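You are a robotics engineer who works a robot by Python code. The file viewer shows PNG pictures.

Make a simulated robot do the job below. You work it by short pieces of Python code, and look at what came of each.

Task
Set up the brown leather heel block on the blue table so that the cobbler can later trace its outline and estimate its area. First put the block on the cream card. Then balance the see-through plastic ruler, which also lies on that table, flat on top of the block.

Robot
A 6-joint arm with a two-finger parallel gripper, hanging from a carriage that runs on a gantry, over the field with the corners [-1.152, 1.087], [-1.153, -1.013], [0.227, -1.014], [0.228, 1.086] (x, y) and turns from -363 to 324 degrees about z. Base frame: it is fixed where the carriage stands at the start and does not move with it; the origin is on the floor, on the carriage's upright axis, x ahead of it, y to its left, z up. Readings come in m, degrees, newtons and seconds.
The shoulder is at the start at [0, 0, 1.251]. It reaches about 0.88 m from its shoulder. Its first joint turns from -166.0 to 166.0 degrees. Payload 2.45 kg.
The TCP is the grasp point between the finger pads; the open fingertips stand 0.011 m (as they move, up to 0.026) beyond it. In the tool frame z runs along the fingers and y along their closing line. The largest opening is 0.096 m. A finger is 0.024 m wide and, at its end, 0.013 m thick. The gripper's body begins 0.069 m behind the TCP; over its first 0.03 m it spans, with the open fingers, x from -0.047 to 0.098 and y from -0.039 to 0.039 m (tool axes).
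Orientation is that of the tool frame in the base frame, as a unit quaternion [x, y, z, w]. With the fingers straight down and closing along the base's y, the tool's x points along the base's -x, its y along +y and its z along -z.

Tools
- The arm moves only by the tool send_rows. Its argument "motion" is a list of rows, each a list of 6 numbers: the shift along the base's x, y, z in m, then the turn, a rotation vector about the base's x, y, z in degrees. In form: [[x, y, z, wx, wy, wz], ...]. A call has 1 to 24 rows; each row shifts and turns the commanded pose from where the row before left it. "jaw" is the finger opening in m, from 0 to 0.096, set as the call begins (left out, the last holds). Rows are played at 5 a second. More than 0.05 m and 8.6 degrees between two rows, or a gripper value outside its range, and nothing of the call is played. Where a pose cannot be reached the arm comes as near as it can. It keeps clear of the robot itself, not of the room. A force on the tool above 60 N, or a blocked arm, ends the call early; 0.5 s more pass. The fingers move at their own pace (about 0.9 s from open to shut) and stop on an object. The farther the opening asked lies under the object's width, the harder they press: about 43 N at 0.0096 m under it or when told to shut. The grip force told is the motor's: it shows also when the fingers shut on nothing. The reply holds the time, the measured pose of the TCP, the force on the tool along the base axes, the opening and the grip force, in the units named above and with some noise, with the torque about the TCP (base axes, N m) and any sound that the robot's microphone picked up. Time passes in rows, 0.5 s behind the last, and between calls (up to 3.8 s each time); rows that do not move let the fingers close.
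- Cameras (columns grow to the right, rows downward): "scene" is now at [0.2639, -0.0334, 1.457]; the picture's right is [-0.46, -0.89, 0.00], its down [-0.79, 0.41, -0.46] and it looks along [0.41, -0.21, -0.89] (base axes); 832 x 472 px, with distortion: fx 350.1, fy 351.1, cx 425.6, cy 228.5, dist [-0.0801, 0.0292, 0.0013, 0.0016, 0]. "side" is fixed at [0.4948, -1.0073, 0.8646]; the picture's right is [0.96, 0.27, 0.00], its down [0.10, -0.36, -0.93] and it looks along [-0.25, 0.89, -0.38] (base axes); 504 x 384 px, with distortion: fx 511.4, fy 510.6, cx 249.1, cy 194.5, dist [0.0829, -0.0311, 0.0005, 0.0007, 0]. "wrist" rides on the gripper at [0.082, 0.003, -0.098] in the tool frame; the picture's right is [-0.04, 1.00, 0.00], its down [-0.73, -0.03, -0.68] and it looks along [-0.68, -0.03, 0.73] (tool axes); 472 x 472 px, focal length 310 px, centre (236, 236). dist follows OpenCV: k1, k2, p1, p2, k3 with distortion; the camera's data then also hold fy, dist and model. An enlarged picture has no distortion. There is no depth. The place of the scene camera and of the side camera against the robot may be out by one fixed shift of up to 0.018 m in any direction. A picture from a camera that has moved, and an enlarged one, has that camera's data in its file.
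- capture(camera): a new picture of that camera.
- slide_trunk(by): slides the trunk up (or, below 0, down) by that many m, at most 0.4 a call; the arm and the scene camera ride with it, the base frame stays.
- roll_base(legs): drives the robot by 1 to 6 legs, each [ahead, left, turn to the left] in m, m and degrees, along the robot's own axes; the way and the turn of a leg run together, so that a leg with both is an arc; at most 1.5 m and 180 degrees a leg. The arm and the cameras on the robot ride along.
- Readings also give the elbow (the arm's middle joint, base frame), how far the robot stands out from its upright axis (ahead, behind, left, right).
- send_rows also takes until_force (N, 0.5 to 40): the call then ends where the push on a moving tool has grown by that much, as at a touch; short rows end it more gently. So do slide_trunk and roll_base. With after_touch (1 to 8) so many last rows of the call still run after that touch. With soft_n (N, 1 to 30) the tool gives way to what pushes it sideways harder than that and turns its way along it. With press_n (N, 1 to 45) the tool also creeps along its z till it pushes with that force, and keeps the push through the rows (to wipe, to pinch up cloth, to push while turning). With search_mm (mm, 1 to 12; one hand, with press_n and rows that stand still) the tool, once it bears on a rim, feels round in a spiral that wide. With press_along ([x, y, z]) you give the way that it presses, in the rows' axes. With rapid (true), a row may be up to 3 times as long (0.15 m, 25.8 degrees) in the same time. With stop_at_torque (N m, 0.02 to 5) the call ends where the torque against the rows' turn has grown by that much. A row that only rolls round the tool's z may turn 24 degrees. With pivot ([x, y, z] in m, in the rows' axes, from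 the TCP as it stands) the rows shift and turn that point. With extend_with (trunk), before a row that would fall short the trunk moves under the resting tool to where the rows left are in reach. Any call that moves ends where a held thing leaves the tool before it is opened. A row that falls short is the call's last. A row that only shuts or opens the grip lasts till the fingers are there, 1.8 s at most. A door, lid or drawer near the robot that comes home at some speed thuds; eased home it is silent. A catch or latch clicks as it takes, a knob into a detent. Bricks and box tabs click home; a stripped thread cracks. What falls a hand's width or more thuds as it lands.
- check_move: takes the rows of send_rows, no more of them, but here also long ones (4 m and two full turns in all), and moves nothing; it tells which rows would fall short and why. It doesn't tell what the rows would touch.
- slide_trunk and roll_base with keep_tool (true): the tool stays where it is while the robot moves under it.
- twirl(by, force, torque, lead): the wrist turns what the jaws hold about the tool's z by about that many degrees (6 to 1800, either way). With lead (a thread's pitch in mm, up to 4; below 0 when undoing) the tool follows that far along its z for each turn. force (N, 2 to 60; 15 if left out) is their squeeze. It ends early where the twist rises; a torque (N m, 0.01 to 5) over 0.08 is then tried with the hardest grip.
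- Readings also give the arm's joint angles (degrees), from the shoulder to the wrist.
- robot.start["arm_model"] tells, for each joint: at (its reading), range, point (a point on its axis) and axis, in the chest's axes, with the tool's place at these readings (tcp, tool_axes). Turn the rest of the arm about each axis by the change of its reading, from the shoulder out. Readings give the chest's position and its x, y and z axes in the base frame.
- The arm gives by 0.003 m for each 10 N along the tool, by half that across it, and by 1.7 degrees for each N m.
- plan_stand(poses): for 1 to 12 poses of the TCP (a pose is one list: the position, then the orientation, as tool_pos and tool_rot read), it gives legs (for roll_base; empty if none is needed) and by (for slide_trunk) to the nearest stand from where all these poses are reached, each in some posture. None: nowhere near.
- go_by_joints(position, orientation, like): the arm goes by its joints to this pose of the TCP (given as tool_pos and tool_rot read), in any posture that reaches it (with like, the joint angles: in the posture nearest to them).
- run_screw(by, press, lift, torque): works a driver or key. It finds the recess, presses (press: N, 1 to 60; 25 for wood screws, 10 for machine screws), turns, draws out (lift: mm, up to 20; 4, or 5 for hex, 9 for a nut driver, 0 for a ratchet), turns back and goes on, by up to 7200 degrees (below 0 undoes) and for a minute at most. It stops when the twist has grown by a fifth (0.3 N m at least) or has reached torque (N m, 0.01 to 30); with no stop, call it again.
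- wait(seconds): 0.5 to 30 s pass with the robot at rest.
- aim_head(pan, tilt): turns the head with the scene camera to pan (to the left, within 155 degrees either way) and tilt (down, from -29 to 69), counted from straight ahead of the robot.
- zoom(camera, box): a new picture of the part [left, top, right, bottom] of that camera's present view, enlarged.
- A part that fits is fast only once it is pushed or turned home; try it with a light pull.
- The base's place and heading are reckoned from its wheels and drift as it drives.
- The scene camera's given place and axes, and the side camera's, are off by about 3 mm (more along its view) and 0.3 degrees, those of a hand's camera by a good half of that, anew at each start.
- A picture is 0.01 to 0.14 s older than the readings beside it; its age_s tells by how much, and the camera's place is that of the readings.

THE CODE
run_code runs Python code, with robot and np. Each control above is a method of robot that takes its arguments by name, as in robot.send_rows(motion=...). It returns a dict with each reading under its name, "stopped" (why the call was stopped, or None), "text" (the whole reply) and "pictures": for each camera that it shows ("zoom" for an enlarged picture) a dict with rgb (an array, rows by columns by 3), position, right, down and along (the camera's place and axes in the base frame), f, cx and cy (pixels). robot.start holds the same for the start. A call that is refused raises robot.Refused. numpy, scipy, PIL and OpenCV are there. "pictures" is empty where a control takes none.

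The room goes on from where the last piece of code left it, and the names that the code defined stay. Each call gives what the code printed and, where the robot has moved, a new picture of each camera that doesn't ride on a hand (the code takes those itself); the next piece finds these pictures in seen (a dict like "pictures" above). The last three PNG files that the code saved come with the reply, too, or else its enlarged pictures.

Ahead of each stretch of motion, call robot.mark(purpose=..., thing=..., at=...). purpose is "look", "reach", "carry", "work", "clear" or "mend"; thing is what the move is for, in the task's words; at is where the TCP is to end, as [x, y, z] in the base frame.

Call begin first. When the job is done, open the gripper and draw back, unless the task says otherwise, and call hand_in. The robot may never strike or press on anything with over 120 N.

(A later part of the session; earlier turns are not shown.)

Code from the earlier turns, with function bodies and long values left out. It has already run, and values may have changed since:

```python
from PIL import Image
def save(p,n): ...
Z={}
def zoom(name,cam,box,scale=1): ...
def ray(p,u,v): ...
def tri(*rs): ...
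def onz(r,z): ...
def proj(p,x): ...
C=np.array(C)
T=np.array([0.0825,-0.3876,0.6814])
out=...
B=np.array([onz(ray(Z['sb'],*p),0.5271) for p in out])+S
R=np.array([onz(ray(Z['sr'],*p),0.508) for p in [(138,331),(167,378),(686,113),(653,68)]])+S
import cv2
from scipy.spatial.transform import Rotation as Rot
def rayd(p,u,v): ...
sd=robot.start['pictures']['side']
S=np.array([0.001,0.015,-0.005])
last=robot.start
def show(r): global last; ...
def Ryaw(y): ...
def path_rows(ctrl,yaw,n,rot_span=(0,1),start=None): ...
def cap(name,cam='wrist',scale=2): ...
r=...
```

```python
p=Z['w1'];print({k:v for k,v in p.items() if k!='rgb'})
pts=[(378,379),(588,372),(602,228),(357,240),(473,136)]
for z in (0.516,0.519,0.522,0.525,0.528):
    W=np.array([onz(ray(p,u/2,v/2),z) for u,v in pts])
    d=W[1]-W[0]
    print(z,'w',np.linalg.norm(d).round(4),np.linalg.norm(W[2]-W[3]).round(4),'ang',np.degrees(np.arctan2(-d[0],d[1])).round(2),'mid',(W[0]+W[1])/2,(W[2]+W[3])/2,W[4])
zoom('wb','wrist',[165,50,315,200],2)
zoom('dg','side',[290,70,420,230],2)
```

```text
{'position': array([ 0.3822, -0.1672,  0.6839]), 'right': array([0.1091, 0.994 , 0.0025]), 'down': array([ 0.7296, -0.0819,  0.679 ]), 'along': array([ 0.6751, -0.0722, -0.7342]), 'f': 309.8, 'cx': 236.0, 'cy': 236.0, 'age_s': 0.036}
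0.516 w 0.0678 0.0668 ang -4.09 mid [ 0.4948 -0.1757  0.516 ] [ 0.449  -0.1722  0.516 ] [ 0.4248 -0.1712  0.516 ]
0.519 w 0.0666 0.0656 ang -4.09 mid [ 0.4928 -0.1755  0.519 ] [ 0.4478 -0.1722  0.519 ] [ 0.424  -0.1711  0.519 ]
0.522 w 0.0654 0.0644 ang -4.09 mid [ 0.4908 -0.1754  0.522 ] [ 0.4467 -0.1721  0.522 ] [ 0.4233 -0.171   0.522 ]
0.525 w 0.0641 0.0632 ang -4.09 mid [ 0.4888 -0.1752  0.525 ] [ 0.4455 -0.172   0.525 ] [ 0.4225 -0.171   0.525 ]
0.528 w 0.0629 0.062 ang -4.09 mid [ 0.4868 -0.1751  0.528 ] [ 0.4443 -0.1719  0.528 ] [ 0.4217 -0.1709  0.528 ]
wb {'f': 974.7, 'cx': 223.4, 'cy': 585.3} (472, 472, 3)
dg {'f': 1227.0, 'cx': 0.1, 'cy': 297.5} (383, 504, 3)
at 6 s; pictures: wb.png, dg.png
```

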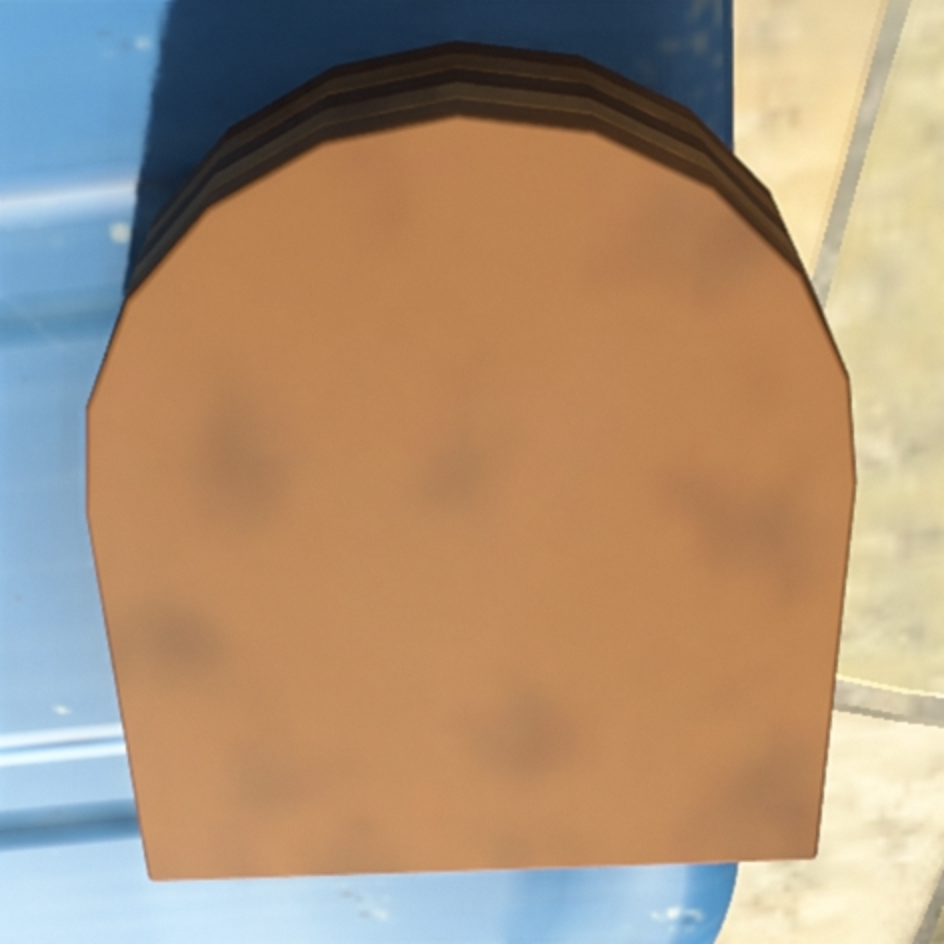

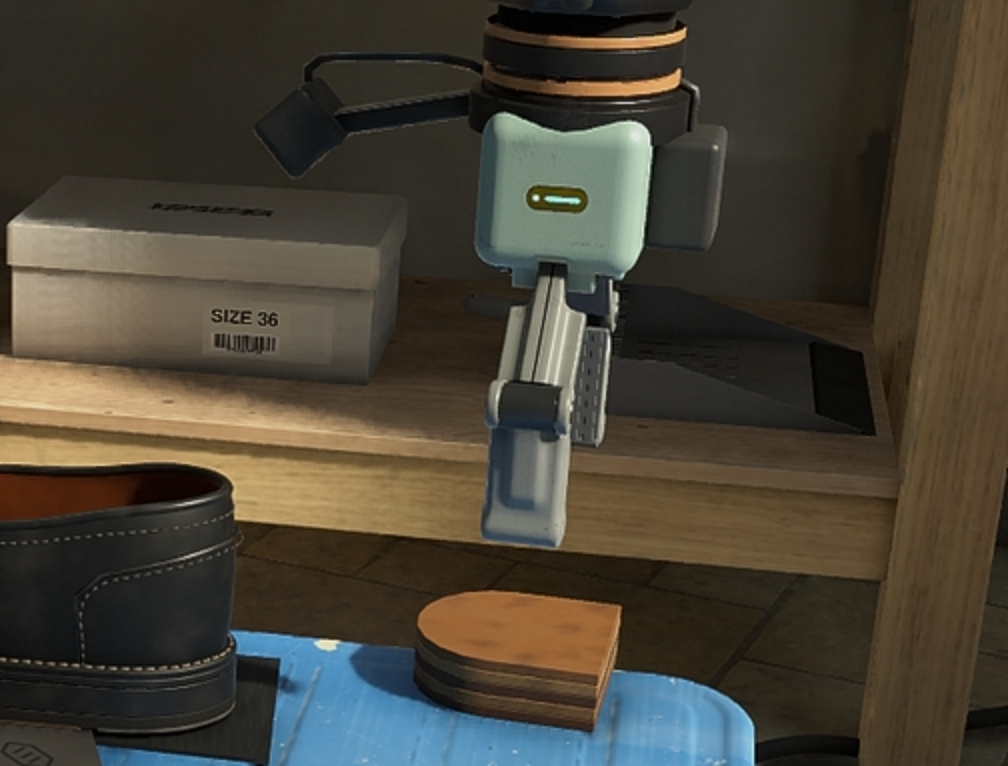

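```python
def to_tool(x,st=None):
    st=st or last
    return Rot.from_quat(st['tool_rot']).inv().apply(np.array(x)-np.array(st['tool_pos']))
p=Z['w1']
F=np.array([to_tool(onz(ray(p,u/2,v/2),0.586-0.011)) for u,v in [(238,376),(268,462),(718,360),(693,445)]]);print(F,F.mean(0))
p=Z['wb']
W=np.array([onz(ray(p,u/2,v/2),0.522) for u,v in [(149,880),(817,857),(856,482),(87,511),(459,116)]]);print(W,np.linalg.norm(W[0]-W[1]),np.linalg.norm(W[2]-W[3]))
robot.mark(purpose='reach',thing='brown leather heel block',at=[0.465,-0.174,0.527])
r=show(robot.send_rows(motion=path_rows([[0.465,-0.174,0.56],[0.465,-0.174,0.527]],-4.1,6)))
if r['stopped'] is None and abs(r['ft_force'][2])<4:
    r=show(robot.send_rows(motion=[[0]*6],jaw=0.057));print(r['text'])
cap('w2');zoom('dg','side',[300,150,410,235],2)
```

```text
[[ 0.0106 -0.047   0.0109]
 [-0.0135 -0.0471  0.0109]
 [ 0.0105  0.0525  0.0111]
 [-0.0124  0.052   0.0111]] [-0.0012  0.0026  0.011 ]
[[ 0.4887 -0.2082  0.522 ]
 [ 0.4933 -0.1423  0.522 ]
 [ 0.4554 -0.1397  0.522 ]
 [ 0.4507 -0.2055  0.522 ]
 [ 0.4235 -0.1704  0.522 ]] 0.06611470518716743 0.0659391236700441
t 7.3 pos [ 0.4648 -0.1723  0.5257] rot [-0.11 -0.46 -4.01] F [-0.1, 0.0, -0.3] M [0.03, 0.03, -0.04] open 0.096 grip 0.0 stop None
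t 8.3 pos [ 0.4647 -0.1724  0.5259] rot [ 0.   -0.34 -4.01] F [0.3, 0.4, 0.4] M [0.0, 0.01, 0.03] open 0.0661 grip 34.9 stop None
clock: 8.3
tool_pos: [0.4647, -0.1724, 0.5259]
tool_rot: [0.035, 0.999, 0.0, 0.003]
ft_force: [0.3, 0.4, 0.4]
mean force: [-0.03, -0.02, -0.03]
wrist_torque: [0.0, 0.01, 0.03]
opening: 0.0661
finger_force: 34.9
joint angles: [3.2, -9.7, 0.0, 77.6, 0.0, -67.6, 1.0]
elbow: [0.1973, -0.158, 0.8981]
joints allow a turn about the tool's z of: [170.0, -170.0]
trunk travel left (down, up): [-0.205, 0.397]
robot x, y, heading: [0.2149, -0.1604, 0.4]
stands out: [0.319, 0.094, 0.098, 0.133]
chest position: [0.2203, -0.1602, 1.2512]
chest axes: [[1.0, 0.0044, 0.0], [-0.0044, 1.0, -0.0001], [0.0, 0.0001, 1.0]]
head pan, tilt: [-27.6, 62.4]
dg {'f': 2302.6, 'cx': -221.7, 'cy': 200.4} (383, 504, 3)
at 8 s; pictures: scene, side, w2.png, dg.png
```

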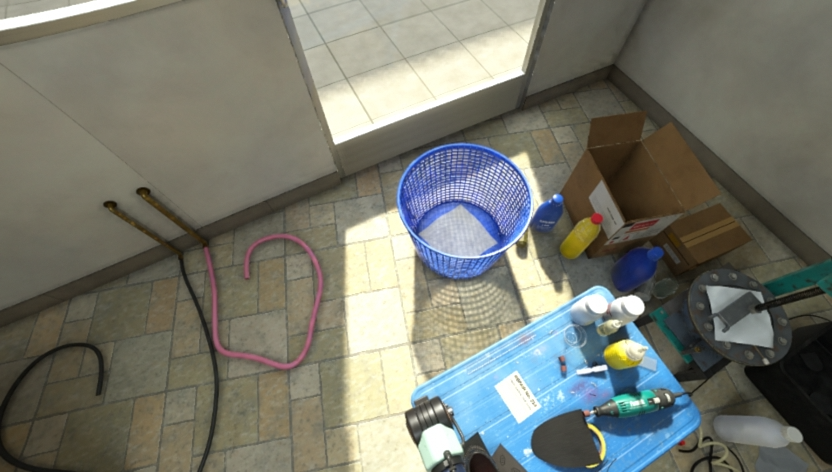

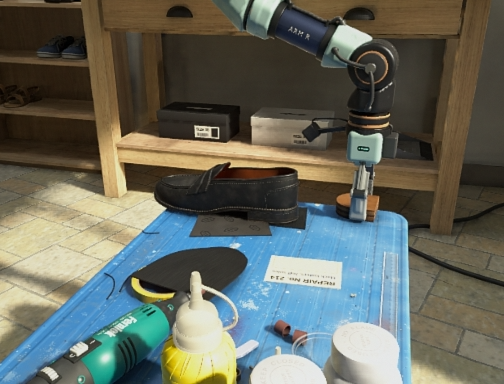

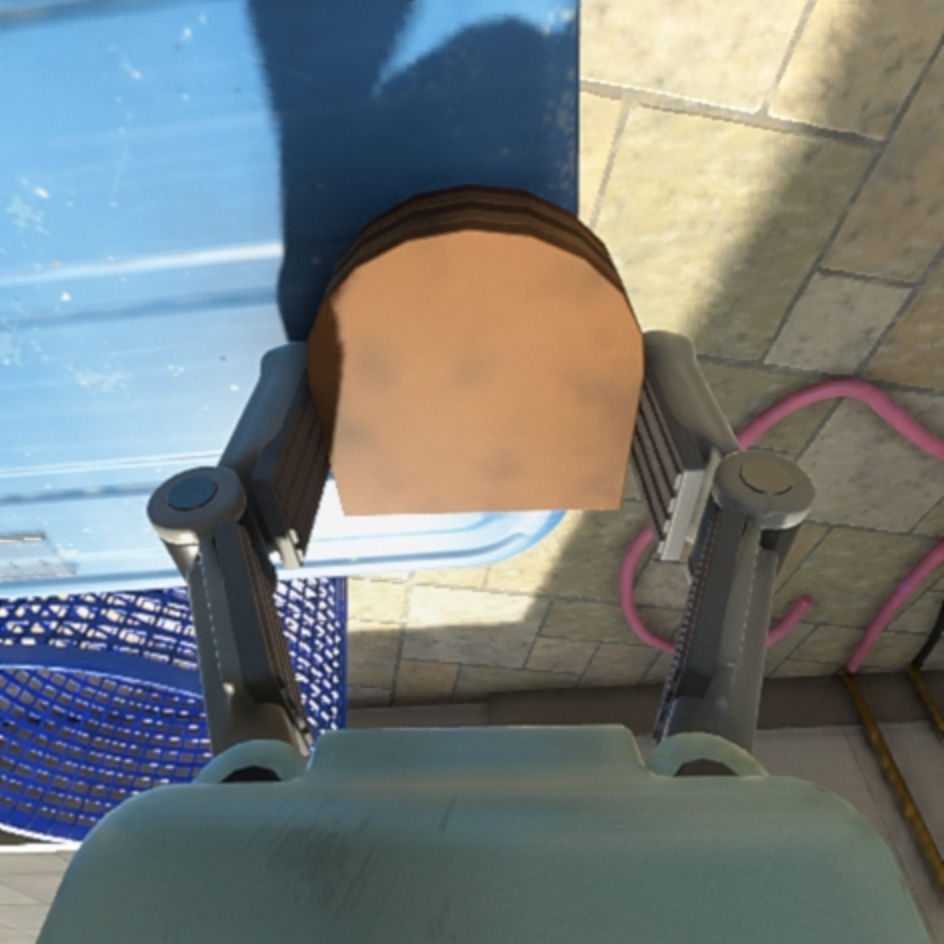

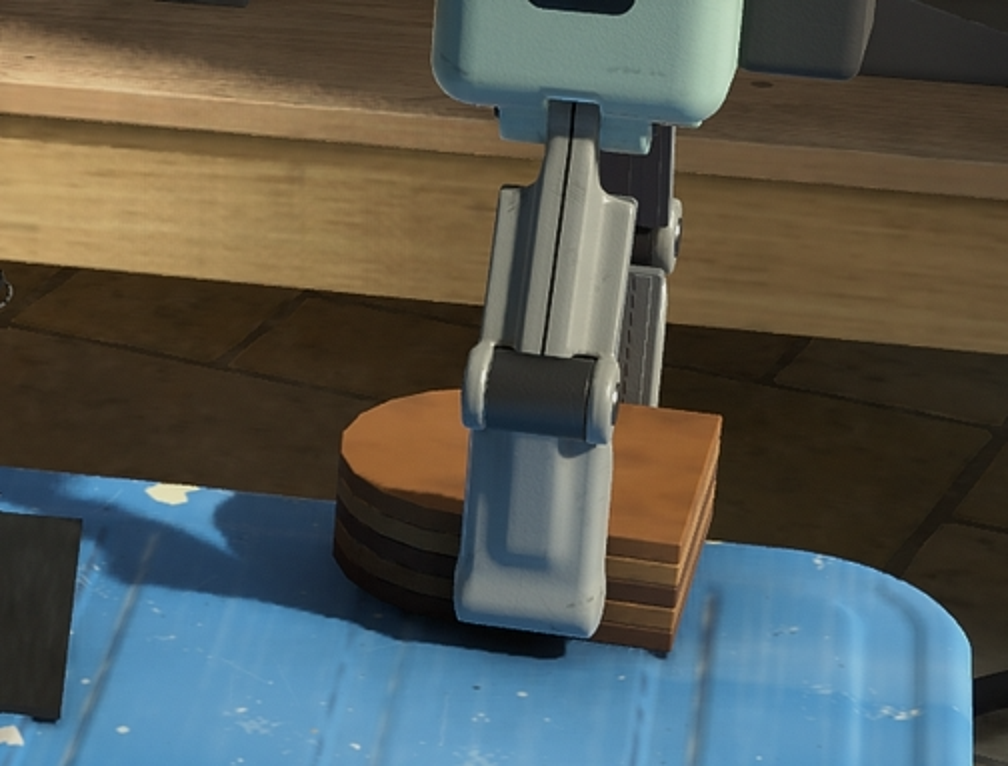

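```python
g1=last
robot.mark(purpose='carry',thing='brown leather heel block',at=[0.4144,-0.3923,0.5265])
rows=path_rows([[0.465,-0.174,0.62],[0.425,-0.37,0.61],[0.4144,-0.3923,0.562]],4.3,13,(0.15,0.9))
r=show(robot.send_rows(motion=rows))
cap('w3');zoom('dg','side',[250,200,370,305],2)
```

```text
t 11.2 pos [ 0.4151 -0.393   0.5623] rot [-0.11  0.    3.9 ] F [-0.2, 0.3, -0.8] M [0.03, -0.03, 0.01] open 0.0661 grip 35.2 stop None
dg {'f': 1869.8, 'cx': 30.4, 'cy': -20.1} (383, 504, 3)
at 11 s; pictures: scene, side, w3.png, dg.png
```

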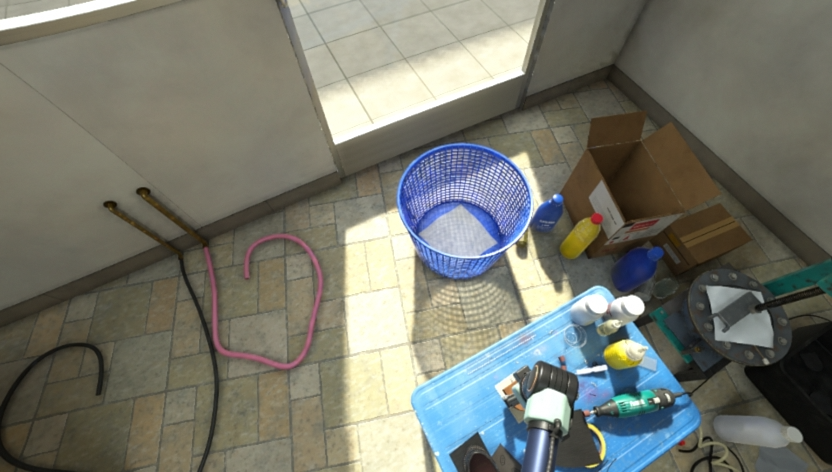

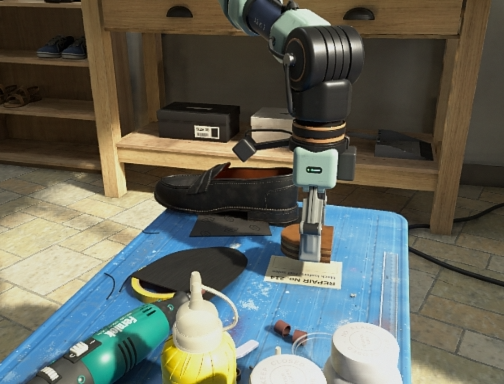

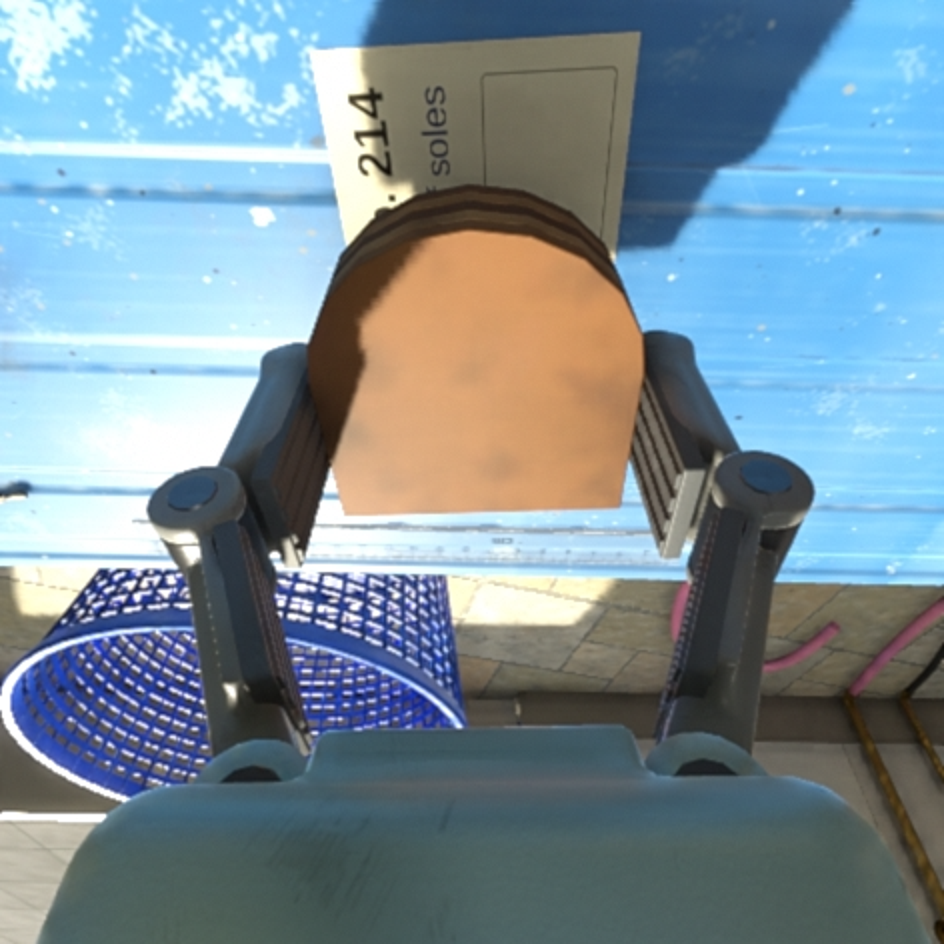

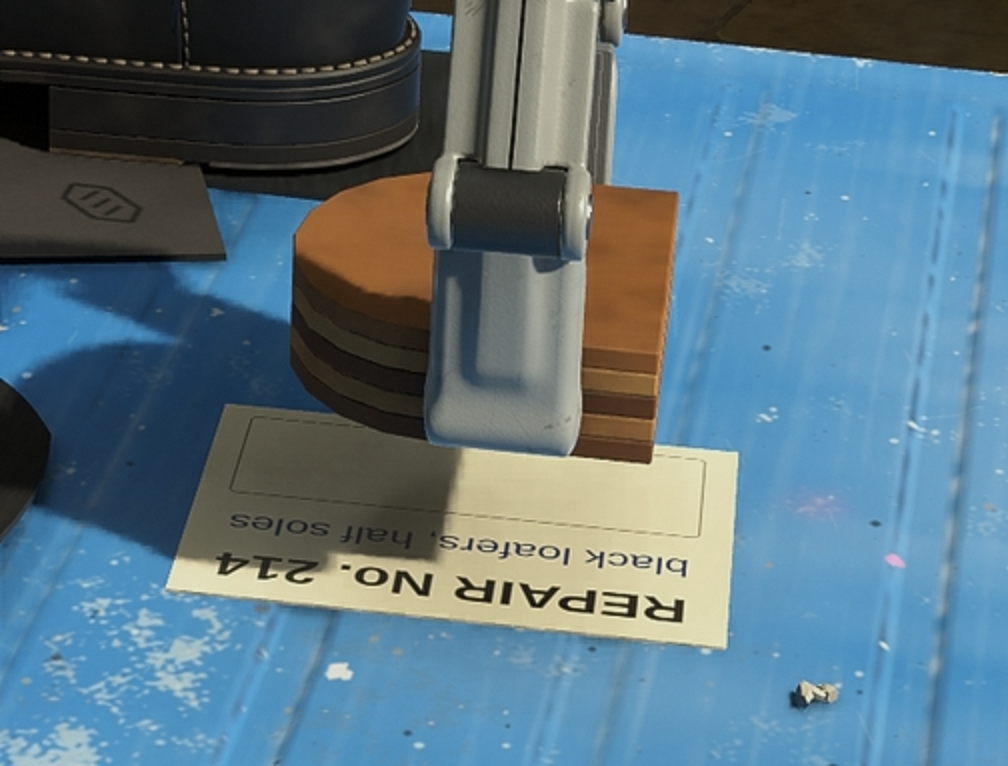

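```python
p=Z['w3']
for z in (0.500,0.502,0.504):
    W=np.array([onz(ray(p,u/2,v/2),z) for u,v in [(311,50),(641,31),(346,245),(616,255)]]);d=W[1]-W[0]
    a=np.arctan2(-d[0],d[1]);e1=W[2]-W[0];e2=W[3]-W[1]
    print(z,np.linalg.norm(d).round(4),np.degrees([a,np.arctan2(e1[1],e1[0]),np.arctan2(e2[1],e2[0])]),(W[0]+W[1])/2+0.05*np.array([np.cos(a),np.sin(a),0]))
for z in (0.557,0.5585,0.56):
    W=np.array([onz(ray(p,u/2,v/2),z) for u,v in [(344,515),(620,507),(644,349),(307,365),(469,229)]]);d=W[1]-W[0]
    a=np.arctan2(-d[0],d[1]);m=(W[0]+W[1])/2;e=m-W[4]
    print(z,np.linalg.norm(d).round(4),np.linalg.norm(W[2]-W[3]).round(4),np.linalg.norm(e).round(4),np.degrees([a,np.arctan2(e[1],e[0])]),(m+W[4])/2,(W[2]+W[3])/2)
print(p['position'],p['right'])
# side view: block corners vs card corners
q=Z['dg']
print([onz(ray(q,u/2,v/2),0.5072) for u,v in [(727,648),(738,452)]])
print([onz(ray(q,u/2,v/2),0.5271+0.0364) for u,v in [(658,352),(679,192)]])
```

```text
0.5 0.071 [4.3516 3.7879 4.4097] [ 0.4064 -0.3903  0.5   ]
0.502 0.0701 [4.3516 3.7879 4.4097] [ 0.4061 -0.3903  0.502 ]
0.504 0.0692 [4.3516 3.7879 4.4097] [ 0.4058 -0.3903  0.504 ]
0.557 0.0668 0.0657 0.0683 [4.1986 3.8336] [ 0.4088 -0.3922  0.557 ] [ 0.3996 -0.3929  0.557 ]
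0.5585 0.0659 0.0647 0.0673 [4.1986 3.8336] [ 0.4077 -0.3922  0.5585] [ 0.3987 -0.393   0.5585]
0.56 0.0649 0.0638 0.0663 [4.1986 3.8336] [ 0.4066 -0.3922  0.56  ] [ 0.3977 -0.393   0.56  ]
[ 0.3342 -0.3947  0.6607] [-0.0278  0.9996 -0.0034]
[array([ 0.4566, -0.4386,  0.5072]), array([ 0.4511, -0.3692,  0.5072])]
[array([ 0.4413, -0.4392,  0.5635]), array([ 0.4372, -0.3757,  0.5635])]
at 11 s; pictures: none, as the robot has not moved
```

```python
tgt=np.array([0.4151-0.0015,-0.393+0.0019,0.5265])
robot.mark(purpose='carry',thing='brown leather heel block',at=tgt.tolist())
r=show(robot.send_rows(motion=path_rows([[tgt[0],tgt[1],0.548],[tgt[0],tgt[1],0.532]],4.1,4)))
d=tgt-np.array(last['tool_pos']);d[:2]=np.clip(d[:2],-0.002,0.002)
rows=[[d[0]/2,d[1]/2,-0.0015,0,0,0]]*2+[[0,0,-0.001,0,0,0]]*6
r=show(robot.send_rows(motion=rows,until_force=2.5));print(r['text'])
cap('w4');zoom('dg','side',[255,225,355,300],2)
```

```text
t 12.5 pos [ 0.4125 -0.3902  0.5306] rot [-0.11  0.11  4.36] F [0.2, 0.1, -0.7] M [-0.02, -0.01, 0.0] open 0.0661 grip 34.6 stop None
t 14.2 pos [ 0.4147 -0.3927  0.5275] rot [-0.11  0.    4.36] F [0.4, 0.1, 0.7] M [0.02, -0.04, 0.01] open 0.0661 grip 34.1 stop stopped in row 6: the force on the tool changed by as much as was asked; the commanded pose now lies on the row's line, as far along as the tool got
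clock: 14.2
tool_pos: [0.4147, -0.3927, 0.5275]
tool_rot: [-0.038, 0.999, -0.001, 0.0]
ft_force: [0.4, 0.1, 0.7]
wrist_torque: [0.02, -0.04, 0.01]
opening: 0.0661
finger_force: 34.1
joint angles: [50.3, -0.2, 0.0, 68.1, -0.1, -67.8, -54.4]
elbow: [0.2412, -0.1895, 0.8972]
joints allow a turn about the tool's z of: [220.0, -110.0]
trunk travel left (down, up): [-0.205, 0.397]
robot x, y, heading: [0.2149, -0.1604, 0.4]
stands out: [0.319, 0.097, 0.098, 0.287]
chest position: [0.2203, -0.1601, 1.2511]
chest axes: [[1.0, 0.0044, 0.0], [-0.0044, 1.0, 0.0], [0.0, 0.0, 1.0]]
head pan, tilt: [-27.6, 62.4]
stopped in row 6: the force on the tool changed by as much as was asked; the commanded pose now lies on the row's line, as far along as the tool got
dg {'f': 2589.5, 'cx': -29.9, 'cy': -152.2} (383, 504, 3)
at 14 s; pictures: scene, side, w4.png, dg.png
```

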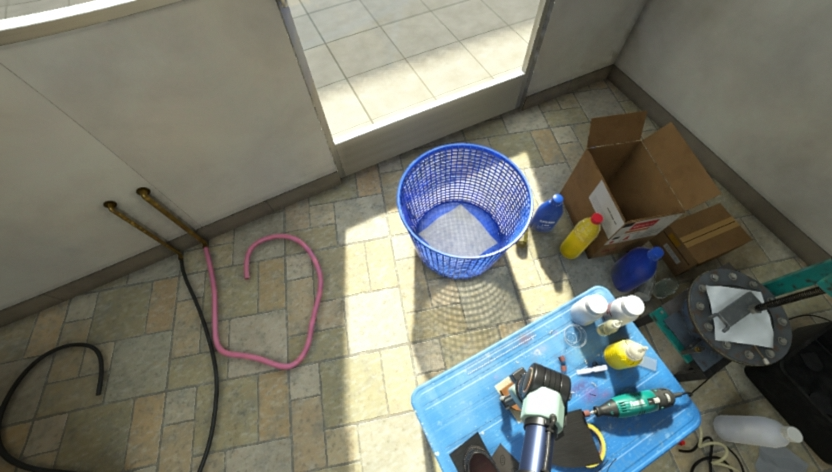

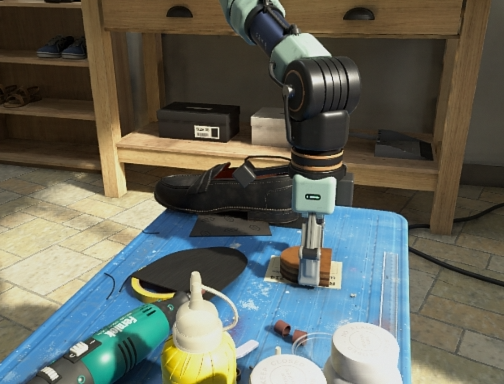

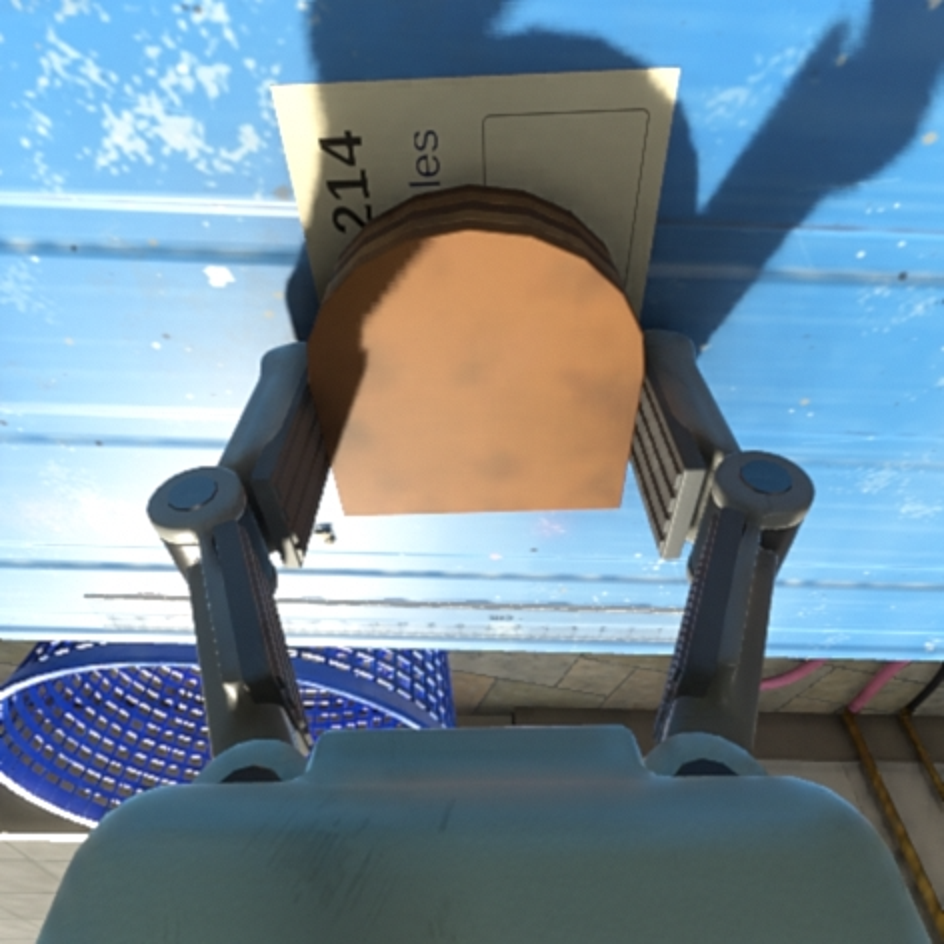

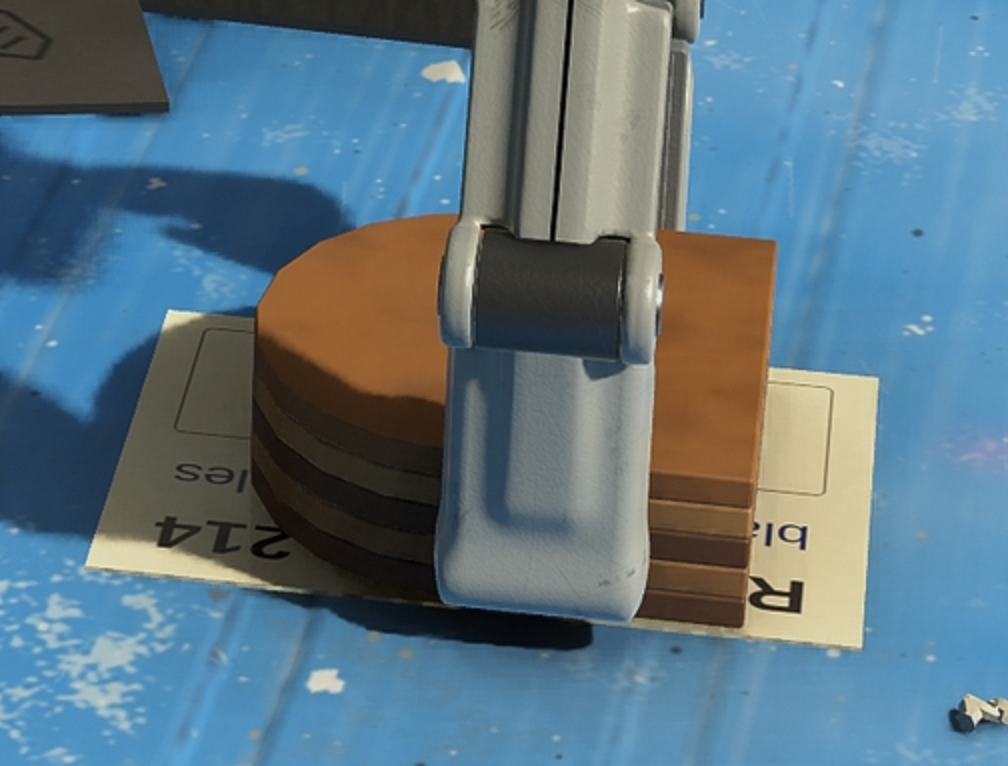

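```python
p=Z['w4']
W=np.array([onz(ray(p,u/2,v/2),0.5025) for u,v in [(271,86),(681,67)]]);d=W[1]-W[0];a=np.arctan2(-d[0],d[1])
cc=(W[0]+W[1])/2+0.05*np.array([np.cos(a),np.sin(a),0]);print(np.linalg.norm(d),np.degrees(a),cc)
W=np.array([onz(ray(p,u/2,v/2),0.5232) for u,v in [(344,515),(620,507),(469,229)]]);bc=((W[0]+W[1])/2+W[2])/2;print(bc)
assert abs(bc[1]-cc[1])<0.002
g2=last
robot.mark(purpose='clear',thing='brown leather heel block',at=[0.4147,-0.3927,0.5275])
r=show(robot.send_rows(motion=[[0]*6],jaw=0.082))
robot.mark(purpose='reach',thing='see-through plastic ruler',at=[0.5157,-0.4146,0.528])
rows=path_rows([[0.4147,-0.3927,0.62],[0.49,-0.41,0.62],[0.5157,-0.4146,0.562]],90,20,(0.2,1.0))
cs_=np.cumsum(np.array(rows),0);print(cs_[[3,4,5,6,7,8]])
print(robot.check_move(motion=rows)['text'])
r=show(robot.send_rows(motion=rows))
cap('w5');zoom('dg','side',[255,200,435,335],2)
```

```text
0.06966272965577668 4.409044577133857 [ 0.4054 -0.391   0.5025]
[ 0.407  -0.3925  0.5232]
t 14.7 pos [ 0.4134 -0.3917  0.5273] rot [-0.11  0.    4.36] F [0.0, -0.2, -0.5] M [0.04, 0.01, -0.02] open 0.0823 grip 0.0 stop None
[[ 0.0013 -0.0004  0.0178  0.      0.      0.    ]
 [ 0.0028 -0.0008  0.0266  0.001   0.001   0.9618]
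 [ 0.0054 -0.0015  0.0364  0.0038  0.0038  3.68  ]
 [ 0.0096 -0.0026  0.0468  0.0082  0.0082  7.9036]
 [ 0.0159 -0.0041  0.057   0.0139  0.0139 13.3818]
 [ 0.0245 -0.0061  0.0658  0.0207  0.0207 19.8635]]
every row is in reach
t 19.1 pos [ 0.5177 -0.4139  0.5633] rot [-0.    0.13 90.16] F [1.4, -0.2, -1.2] M [-0.04, 0.0, -0.01] open 0.0823 grip 0.2 stop None
dg {'f': 1447.2, 'cx': -16.5, 'cy': -14.1} (383, 504, 3)
at 19 s; pictures: scene, side, w5.png, dg.png
```

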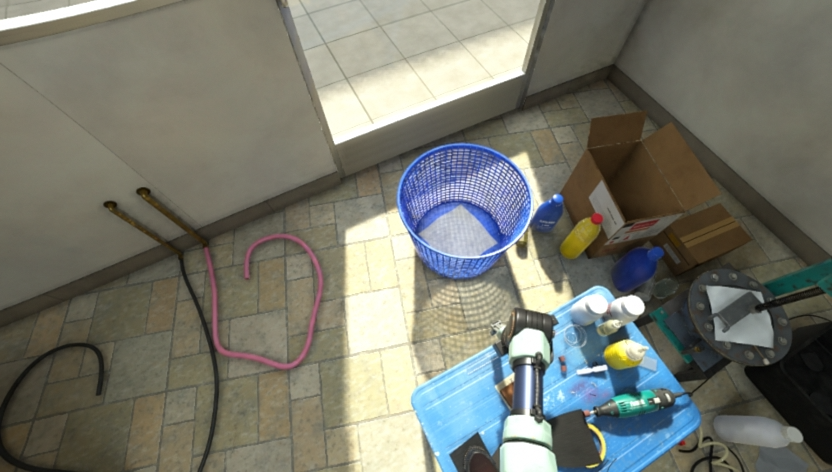

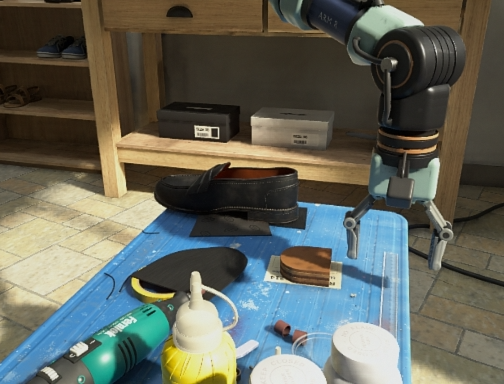

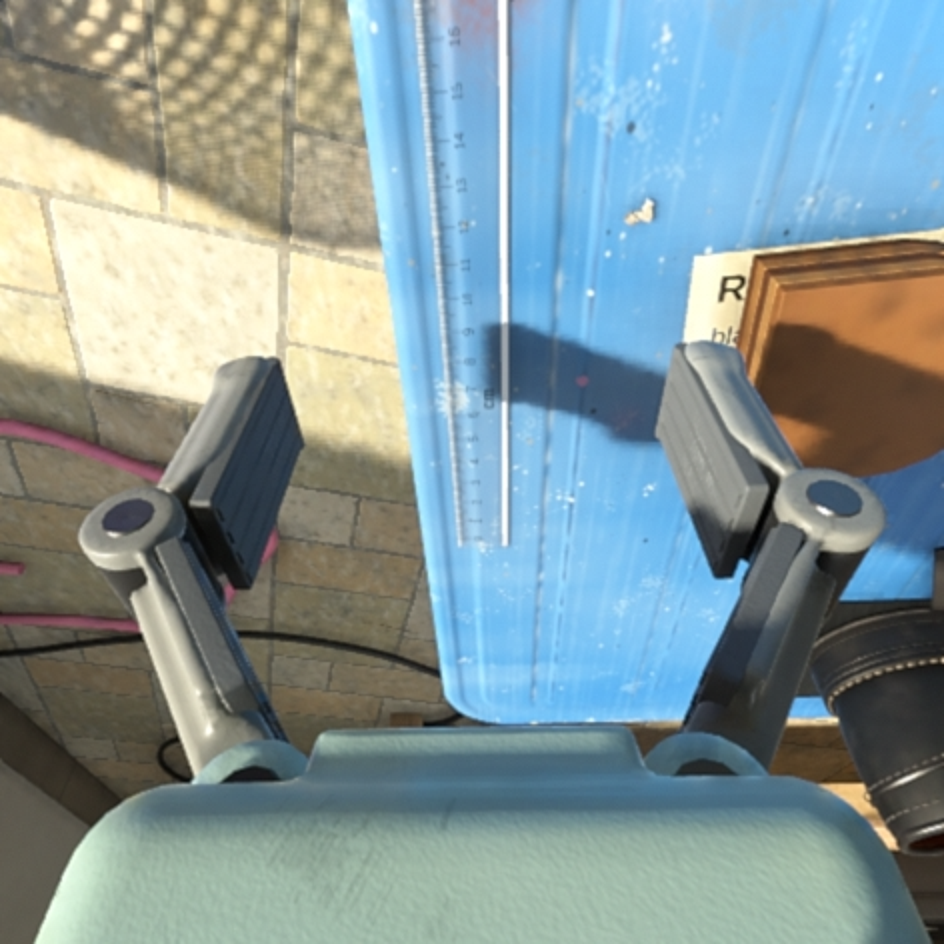

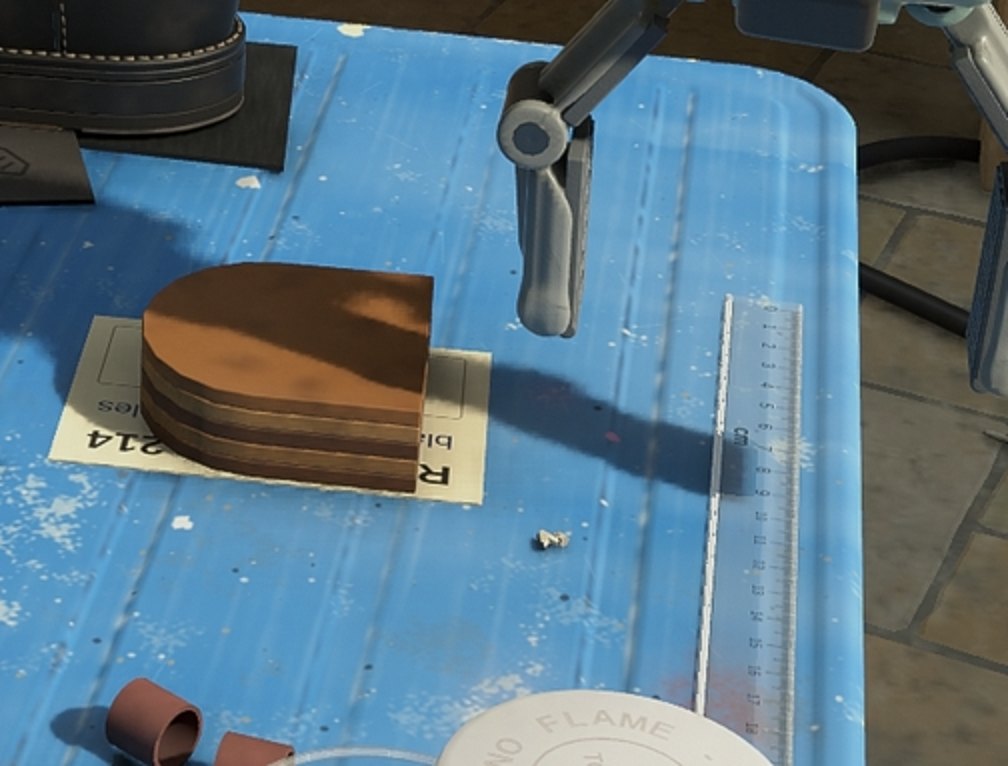

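```python
p=Z['w5'];print(p['position'])
for z in (0.502,0.504):
    W=np.array([onz(ray(p,u/2,v/2),z) for u,v in [(413,0),(511,0),(458,546),(509,545),(467,299),(454,37),(475,524)]]);print(W)
zoom('wr1','wrist',[190,100,290,200],2)
zoom('wr2','wrist',[200,225,280,305],2)
zoom('dr2','side',[350,235,434,299],2)
```

```text
[ 0.514  -0.4959  0.6615]
[[ 0.5264 -0.4812  0.502 ]
 [ 0.5063 -0.4804  0.502 ]
 [ 0.5267 -0.3091  0.502 ]
 [ 0.5066 -0.3089  0.502 ]
 [ 0.5183 -0.4142  0.502 ]
 [ 0.5184 -0.4746  0.502 ]
 [ 0.5195 -0.3216  0.502 ]]
[[ 0.5263 -0.4814  0.504 ]
 [ 0.5064 -0.4806  0.504 ]
 [ 0.5265 -0.3115  0.504 ]
 [ 0.5067 -0.3112  0.504 ]
 [ 0.5183 -0.4153  0.504 ]
 [ 0.5183 -0.4748  0.504 ]
 [ 0.5194 -0.3238  0.504 ]]
wr1 {'f': 1462.1, 'cx': 217.1, 'cy': 641.9} (472, 472, 3)
wr2 {'f': 1827.6, 'cx': 212.4, 'cy': 64.9} (472, 472, 3)
dr2 {'f': 3068.3, 'cx': -596.9, 'cy': -240.6} (383, 504, 3)
at 19 s; pictures: wr1.png, wr2.png, dr2.png
```

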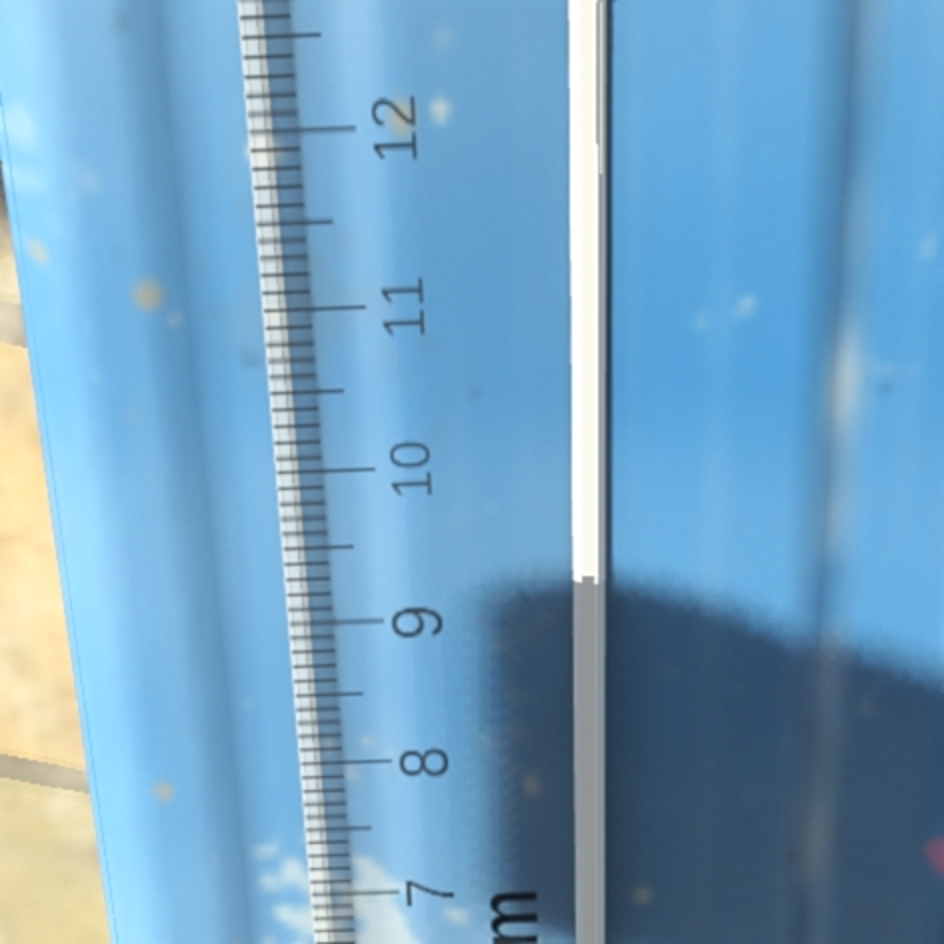

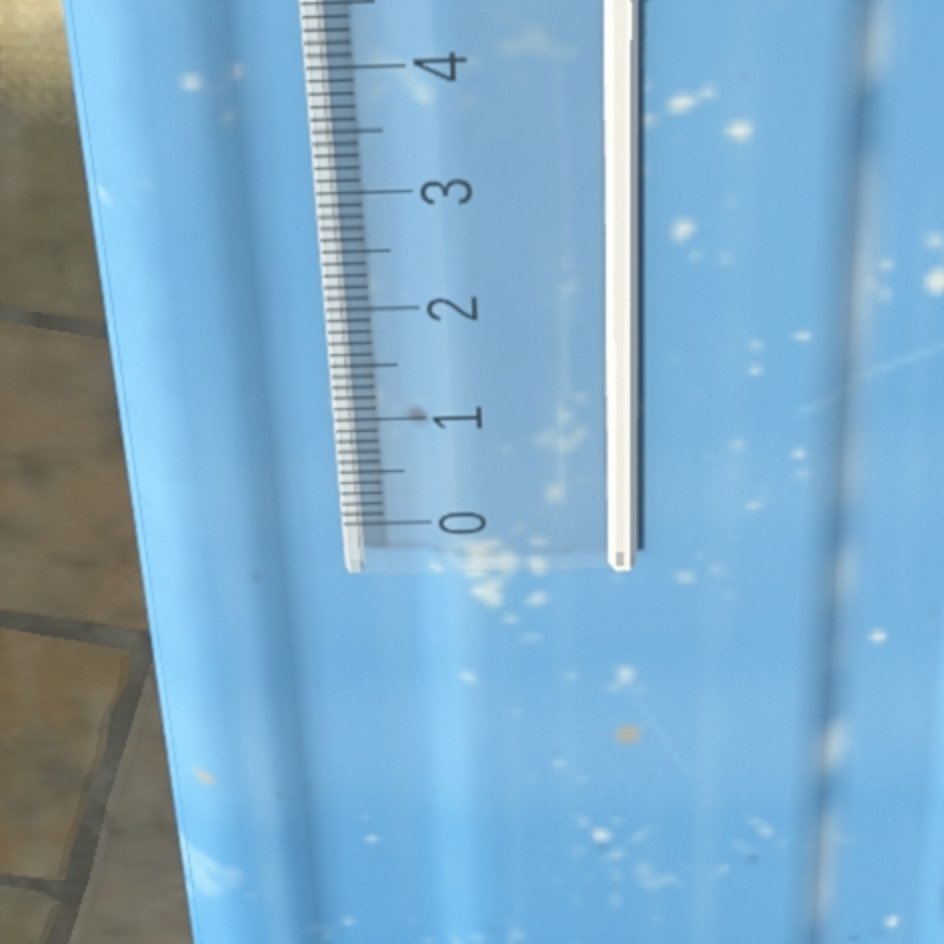

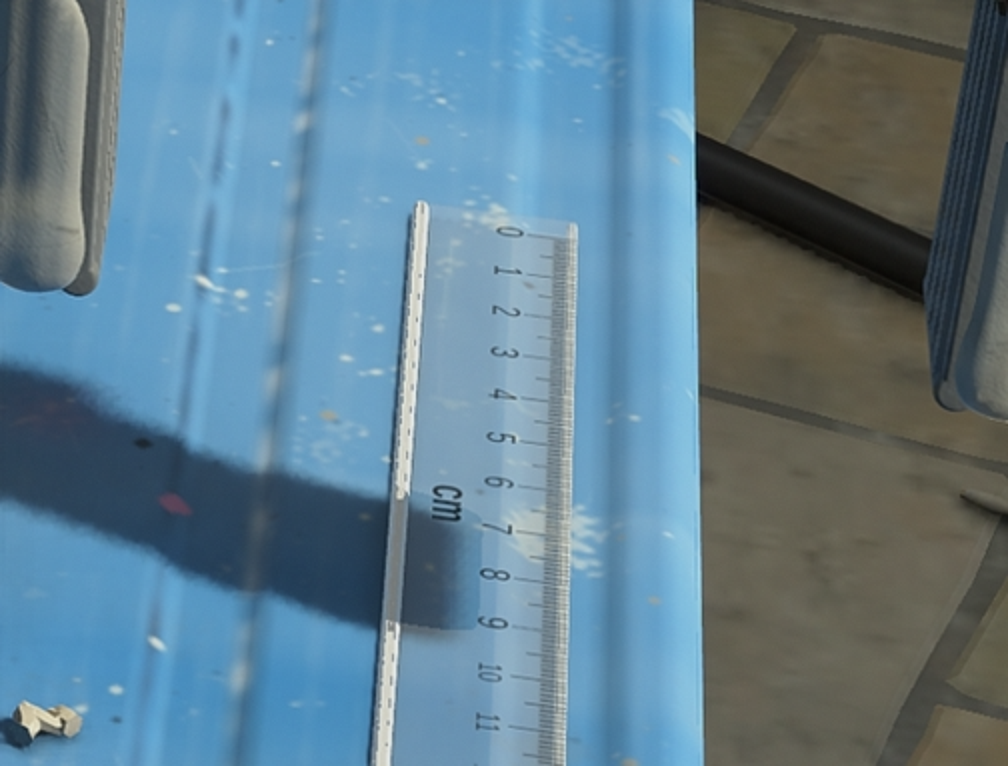

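```python
robot.mark(purpose='reach',thing='see-through plastic ruler',at=[0.5175,-0.415,0.527])
r=show(robot.send_rows(motion=path_rows([[0.5175,-0.415,0.55],[0.5175,-0.415,0.535]],90,5),jaw=0.032))
r=show(robot.send_rows(motion=[[0,0,-0.0015,0,0,0]]*2+[[0,0,-0.001,0,0,0]]*10,until_force=2.5));print(r['text'])
cap('w6');zoom('dg','side',[345,255,435,325],2)
```

```text
t 20.4 pos [ 0.5166 -0.4157  0.5352] rot [ 0.25  0.13 90.  ] F [0.5, -0.2, 0.2] M [-0.01, -0.05, -0.01] open 0.0316 grip 0.0 stop None
t 22.7 pos [ 0.5155 -0.4163  0.5259] rot [ 0.13  0.13 90.  ] F [0.1, -0.4, 0.0] M [0.01, -0.02, -0.01] open 0.0316 grip 0.1 stop stopped in row 9: the force on the tool changed by as much as was asked; the commanded pose now lies on the row's line, as far along as the tool got
clock: 22.7
tool_pos: [0.5155, -0.4163, 0.5259]
tool_rot: [0.707, -0.707, -0.001, 0.001]
ft_force: [0.1, -0.4, 0.0]
wrist_torque: [0.01, -0.02, -0.01]
opening: 0.0316
finger_force: 0.1
joint angles: [41.0, 17.7, 0.0, 43.7, -0.1, -61.6, -130.7]
elbow: [0.3281, -0.2541, 0.9256]
joints allow a turn about the tool's z of: [300.0, -40.0]
trunk travel left (down, up): [-0.205, 0.397]
robot x, y, heading: [0.2149, -0.1604, 0.4]
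stands out: [0.351, 0.097, 0.098, 0.365]
chest position: [0.2203, -0.1601, 1.2511]
chest axes: [[1.0, 0.0044, 0.0], [-0.0044, 1.0, 0.0], [0.0, 0.0, 1.0]]
head pan, tilt: [-27.6, 62.4]
stopped in row 9: the force on the tool changed by as much as was asked; the commanded pose now lies on the row's line, as far along as the tool got
dg {'f': 2805.7, 'cx': -512.8, 'cy': -328.4} (383, 504, 3)
at 23 s; pictures: scene, side, w6.png, dg.png
```

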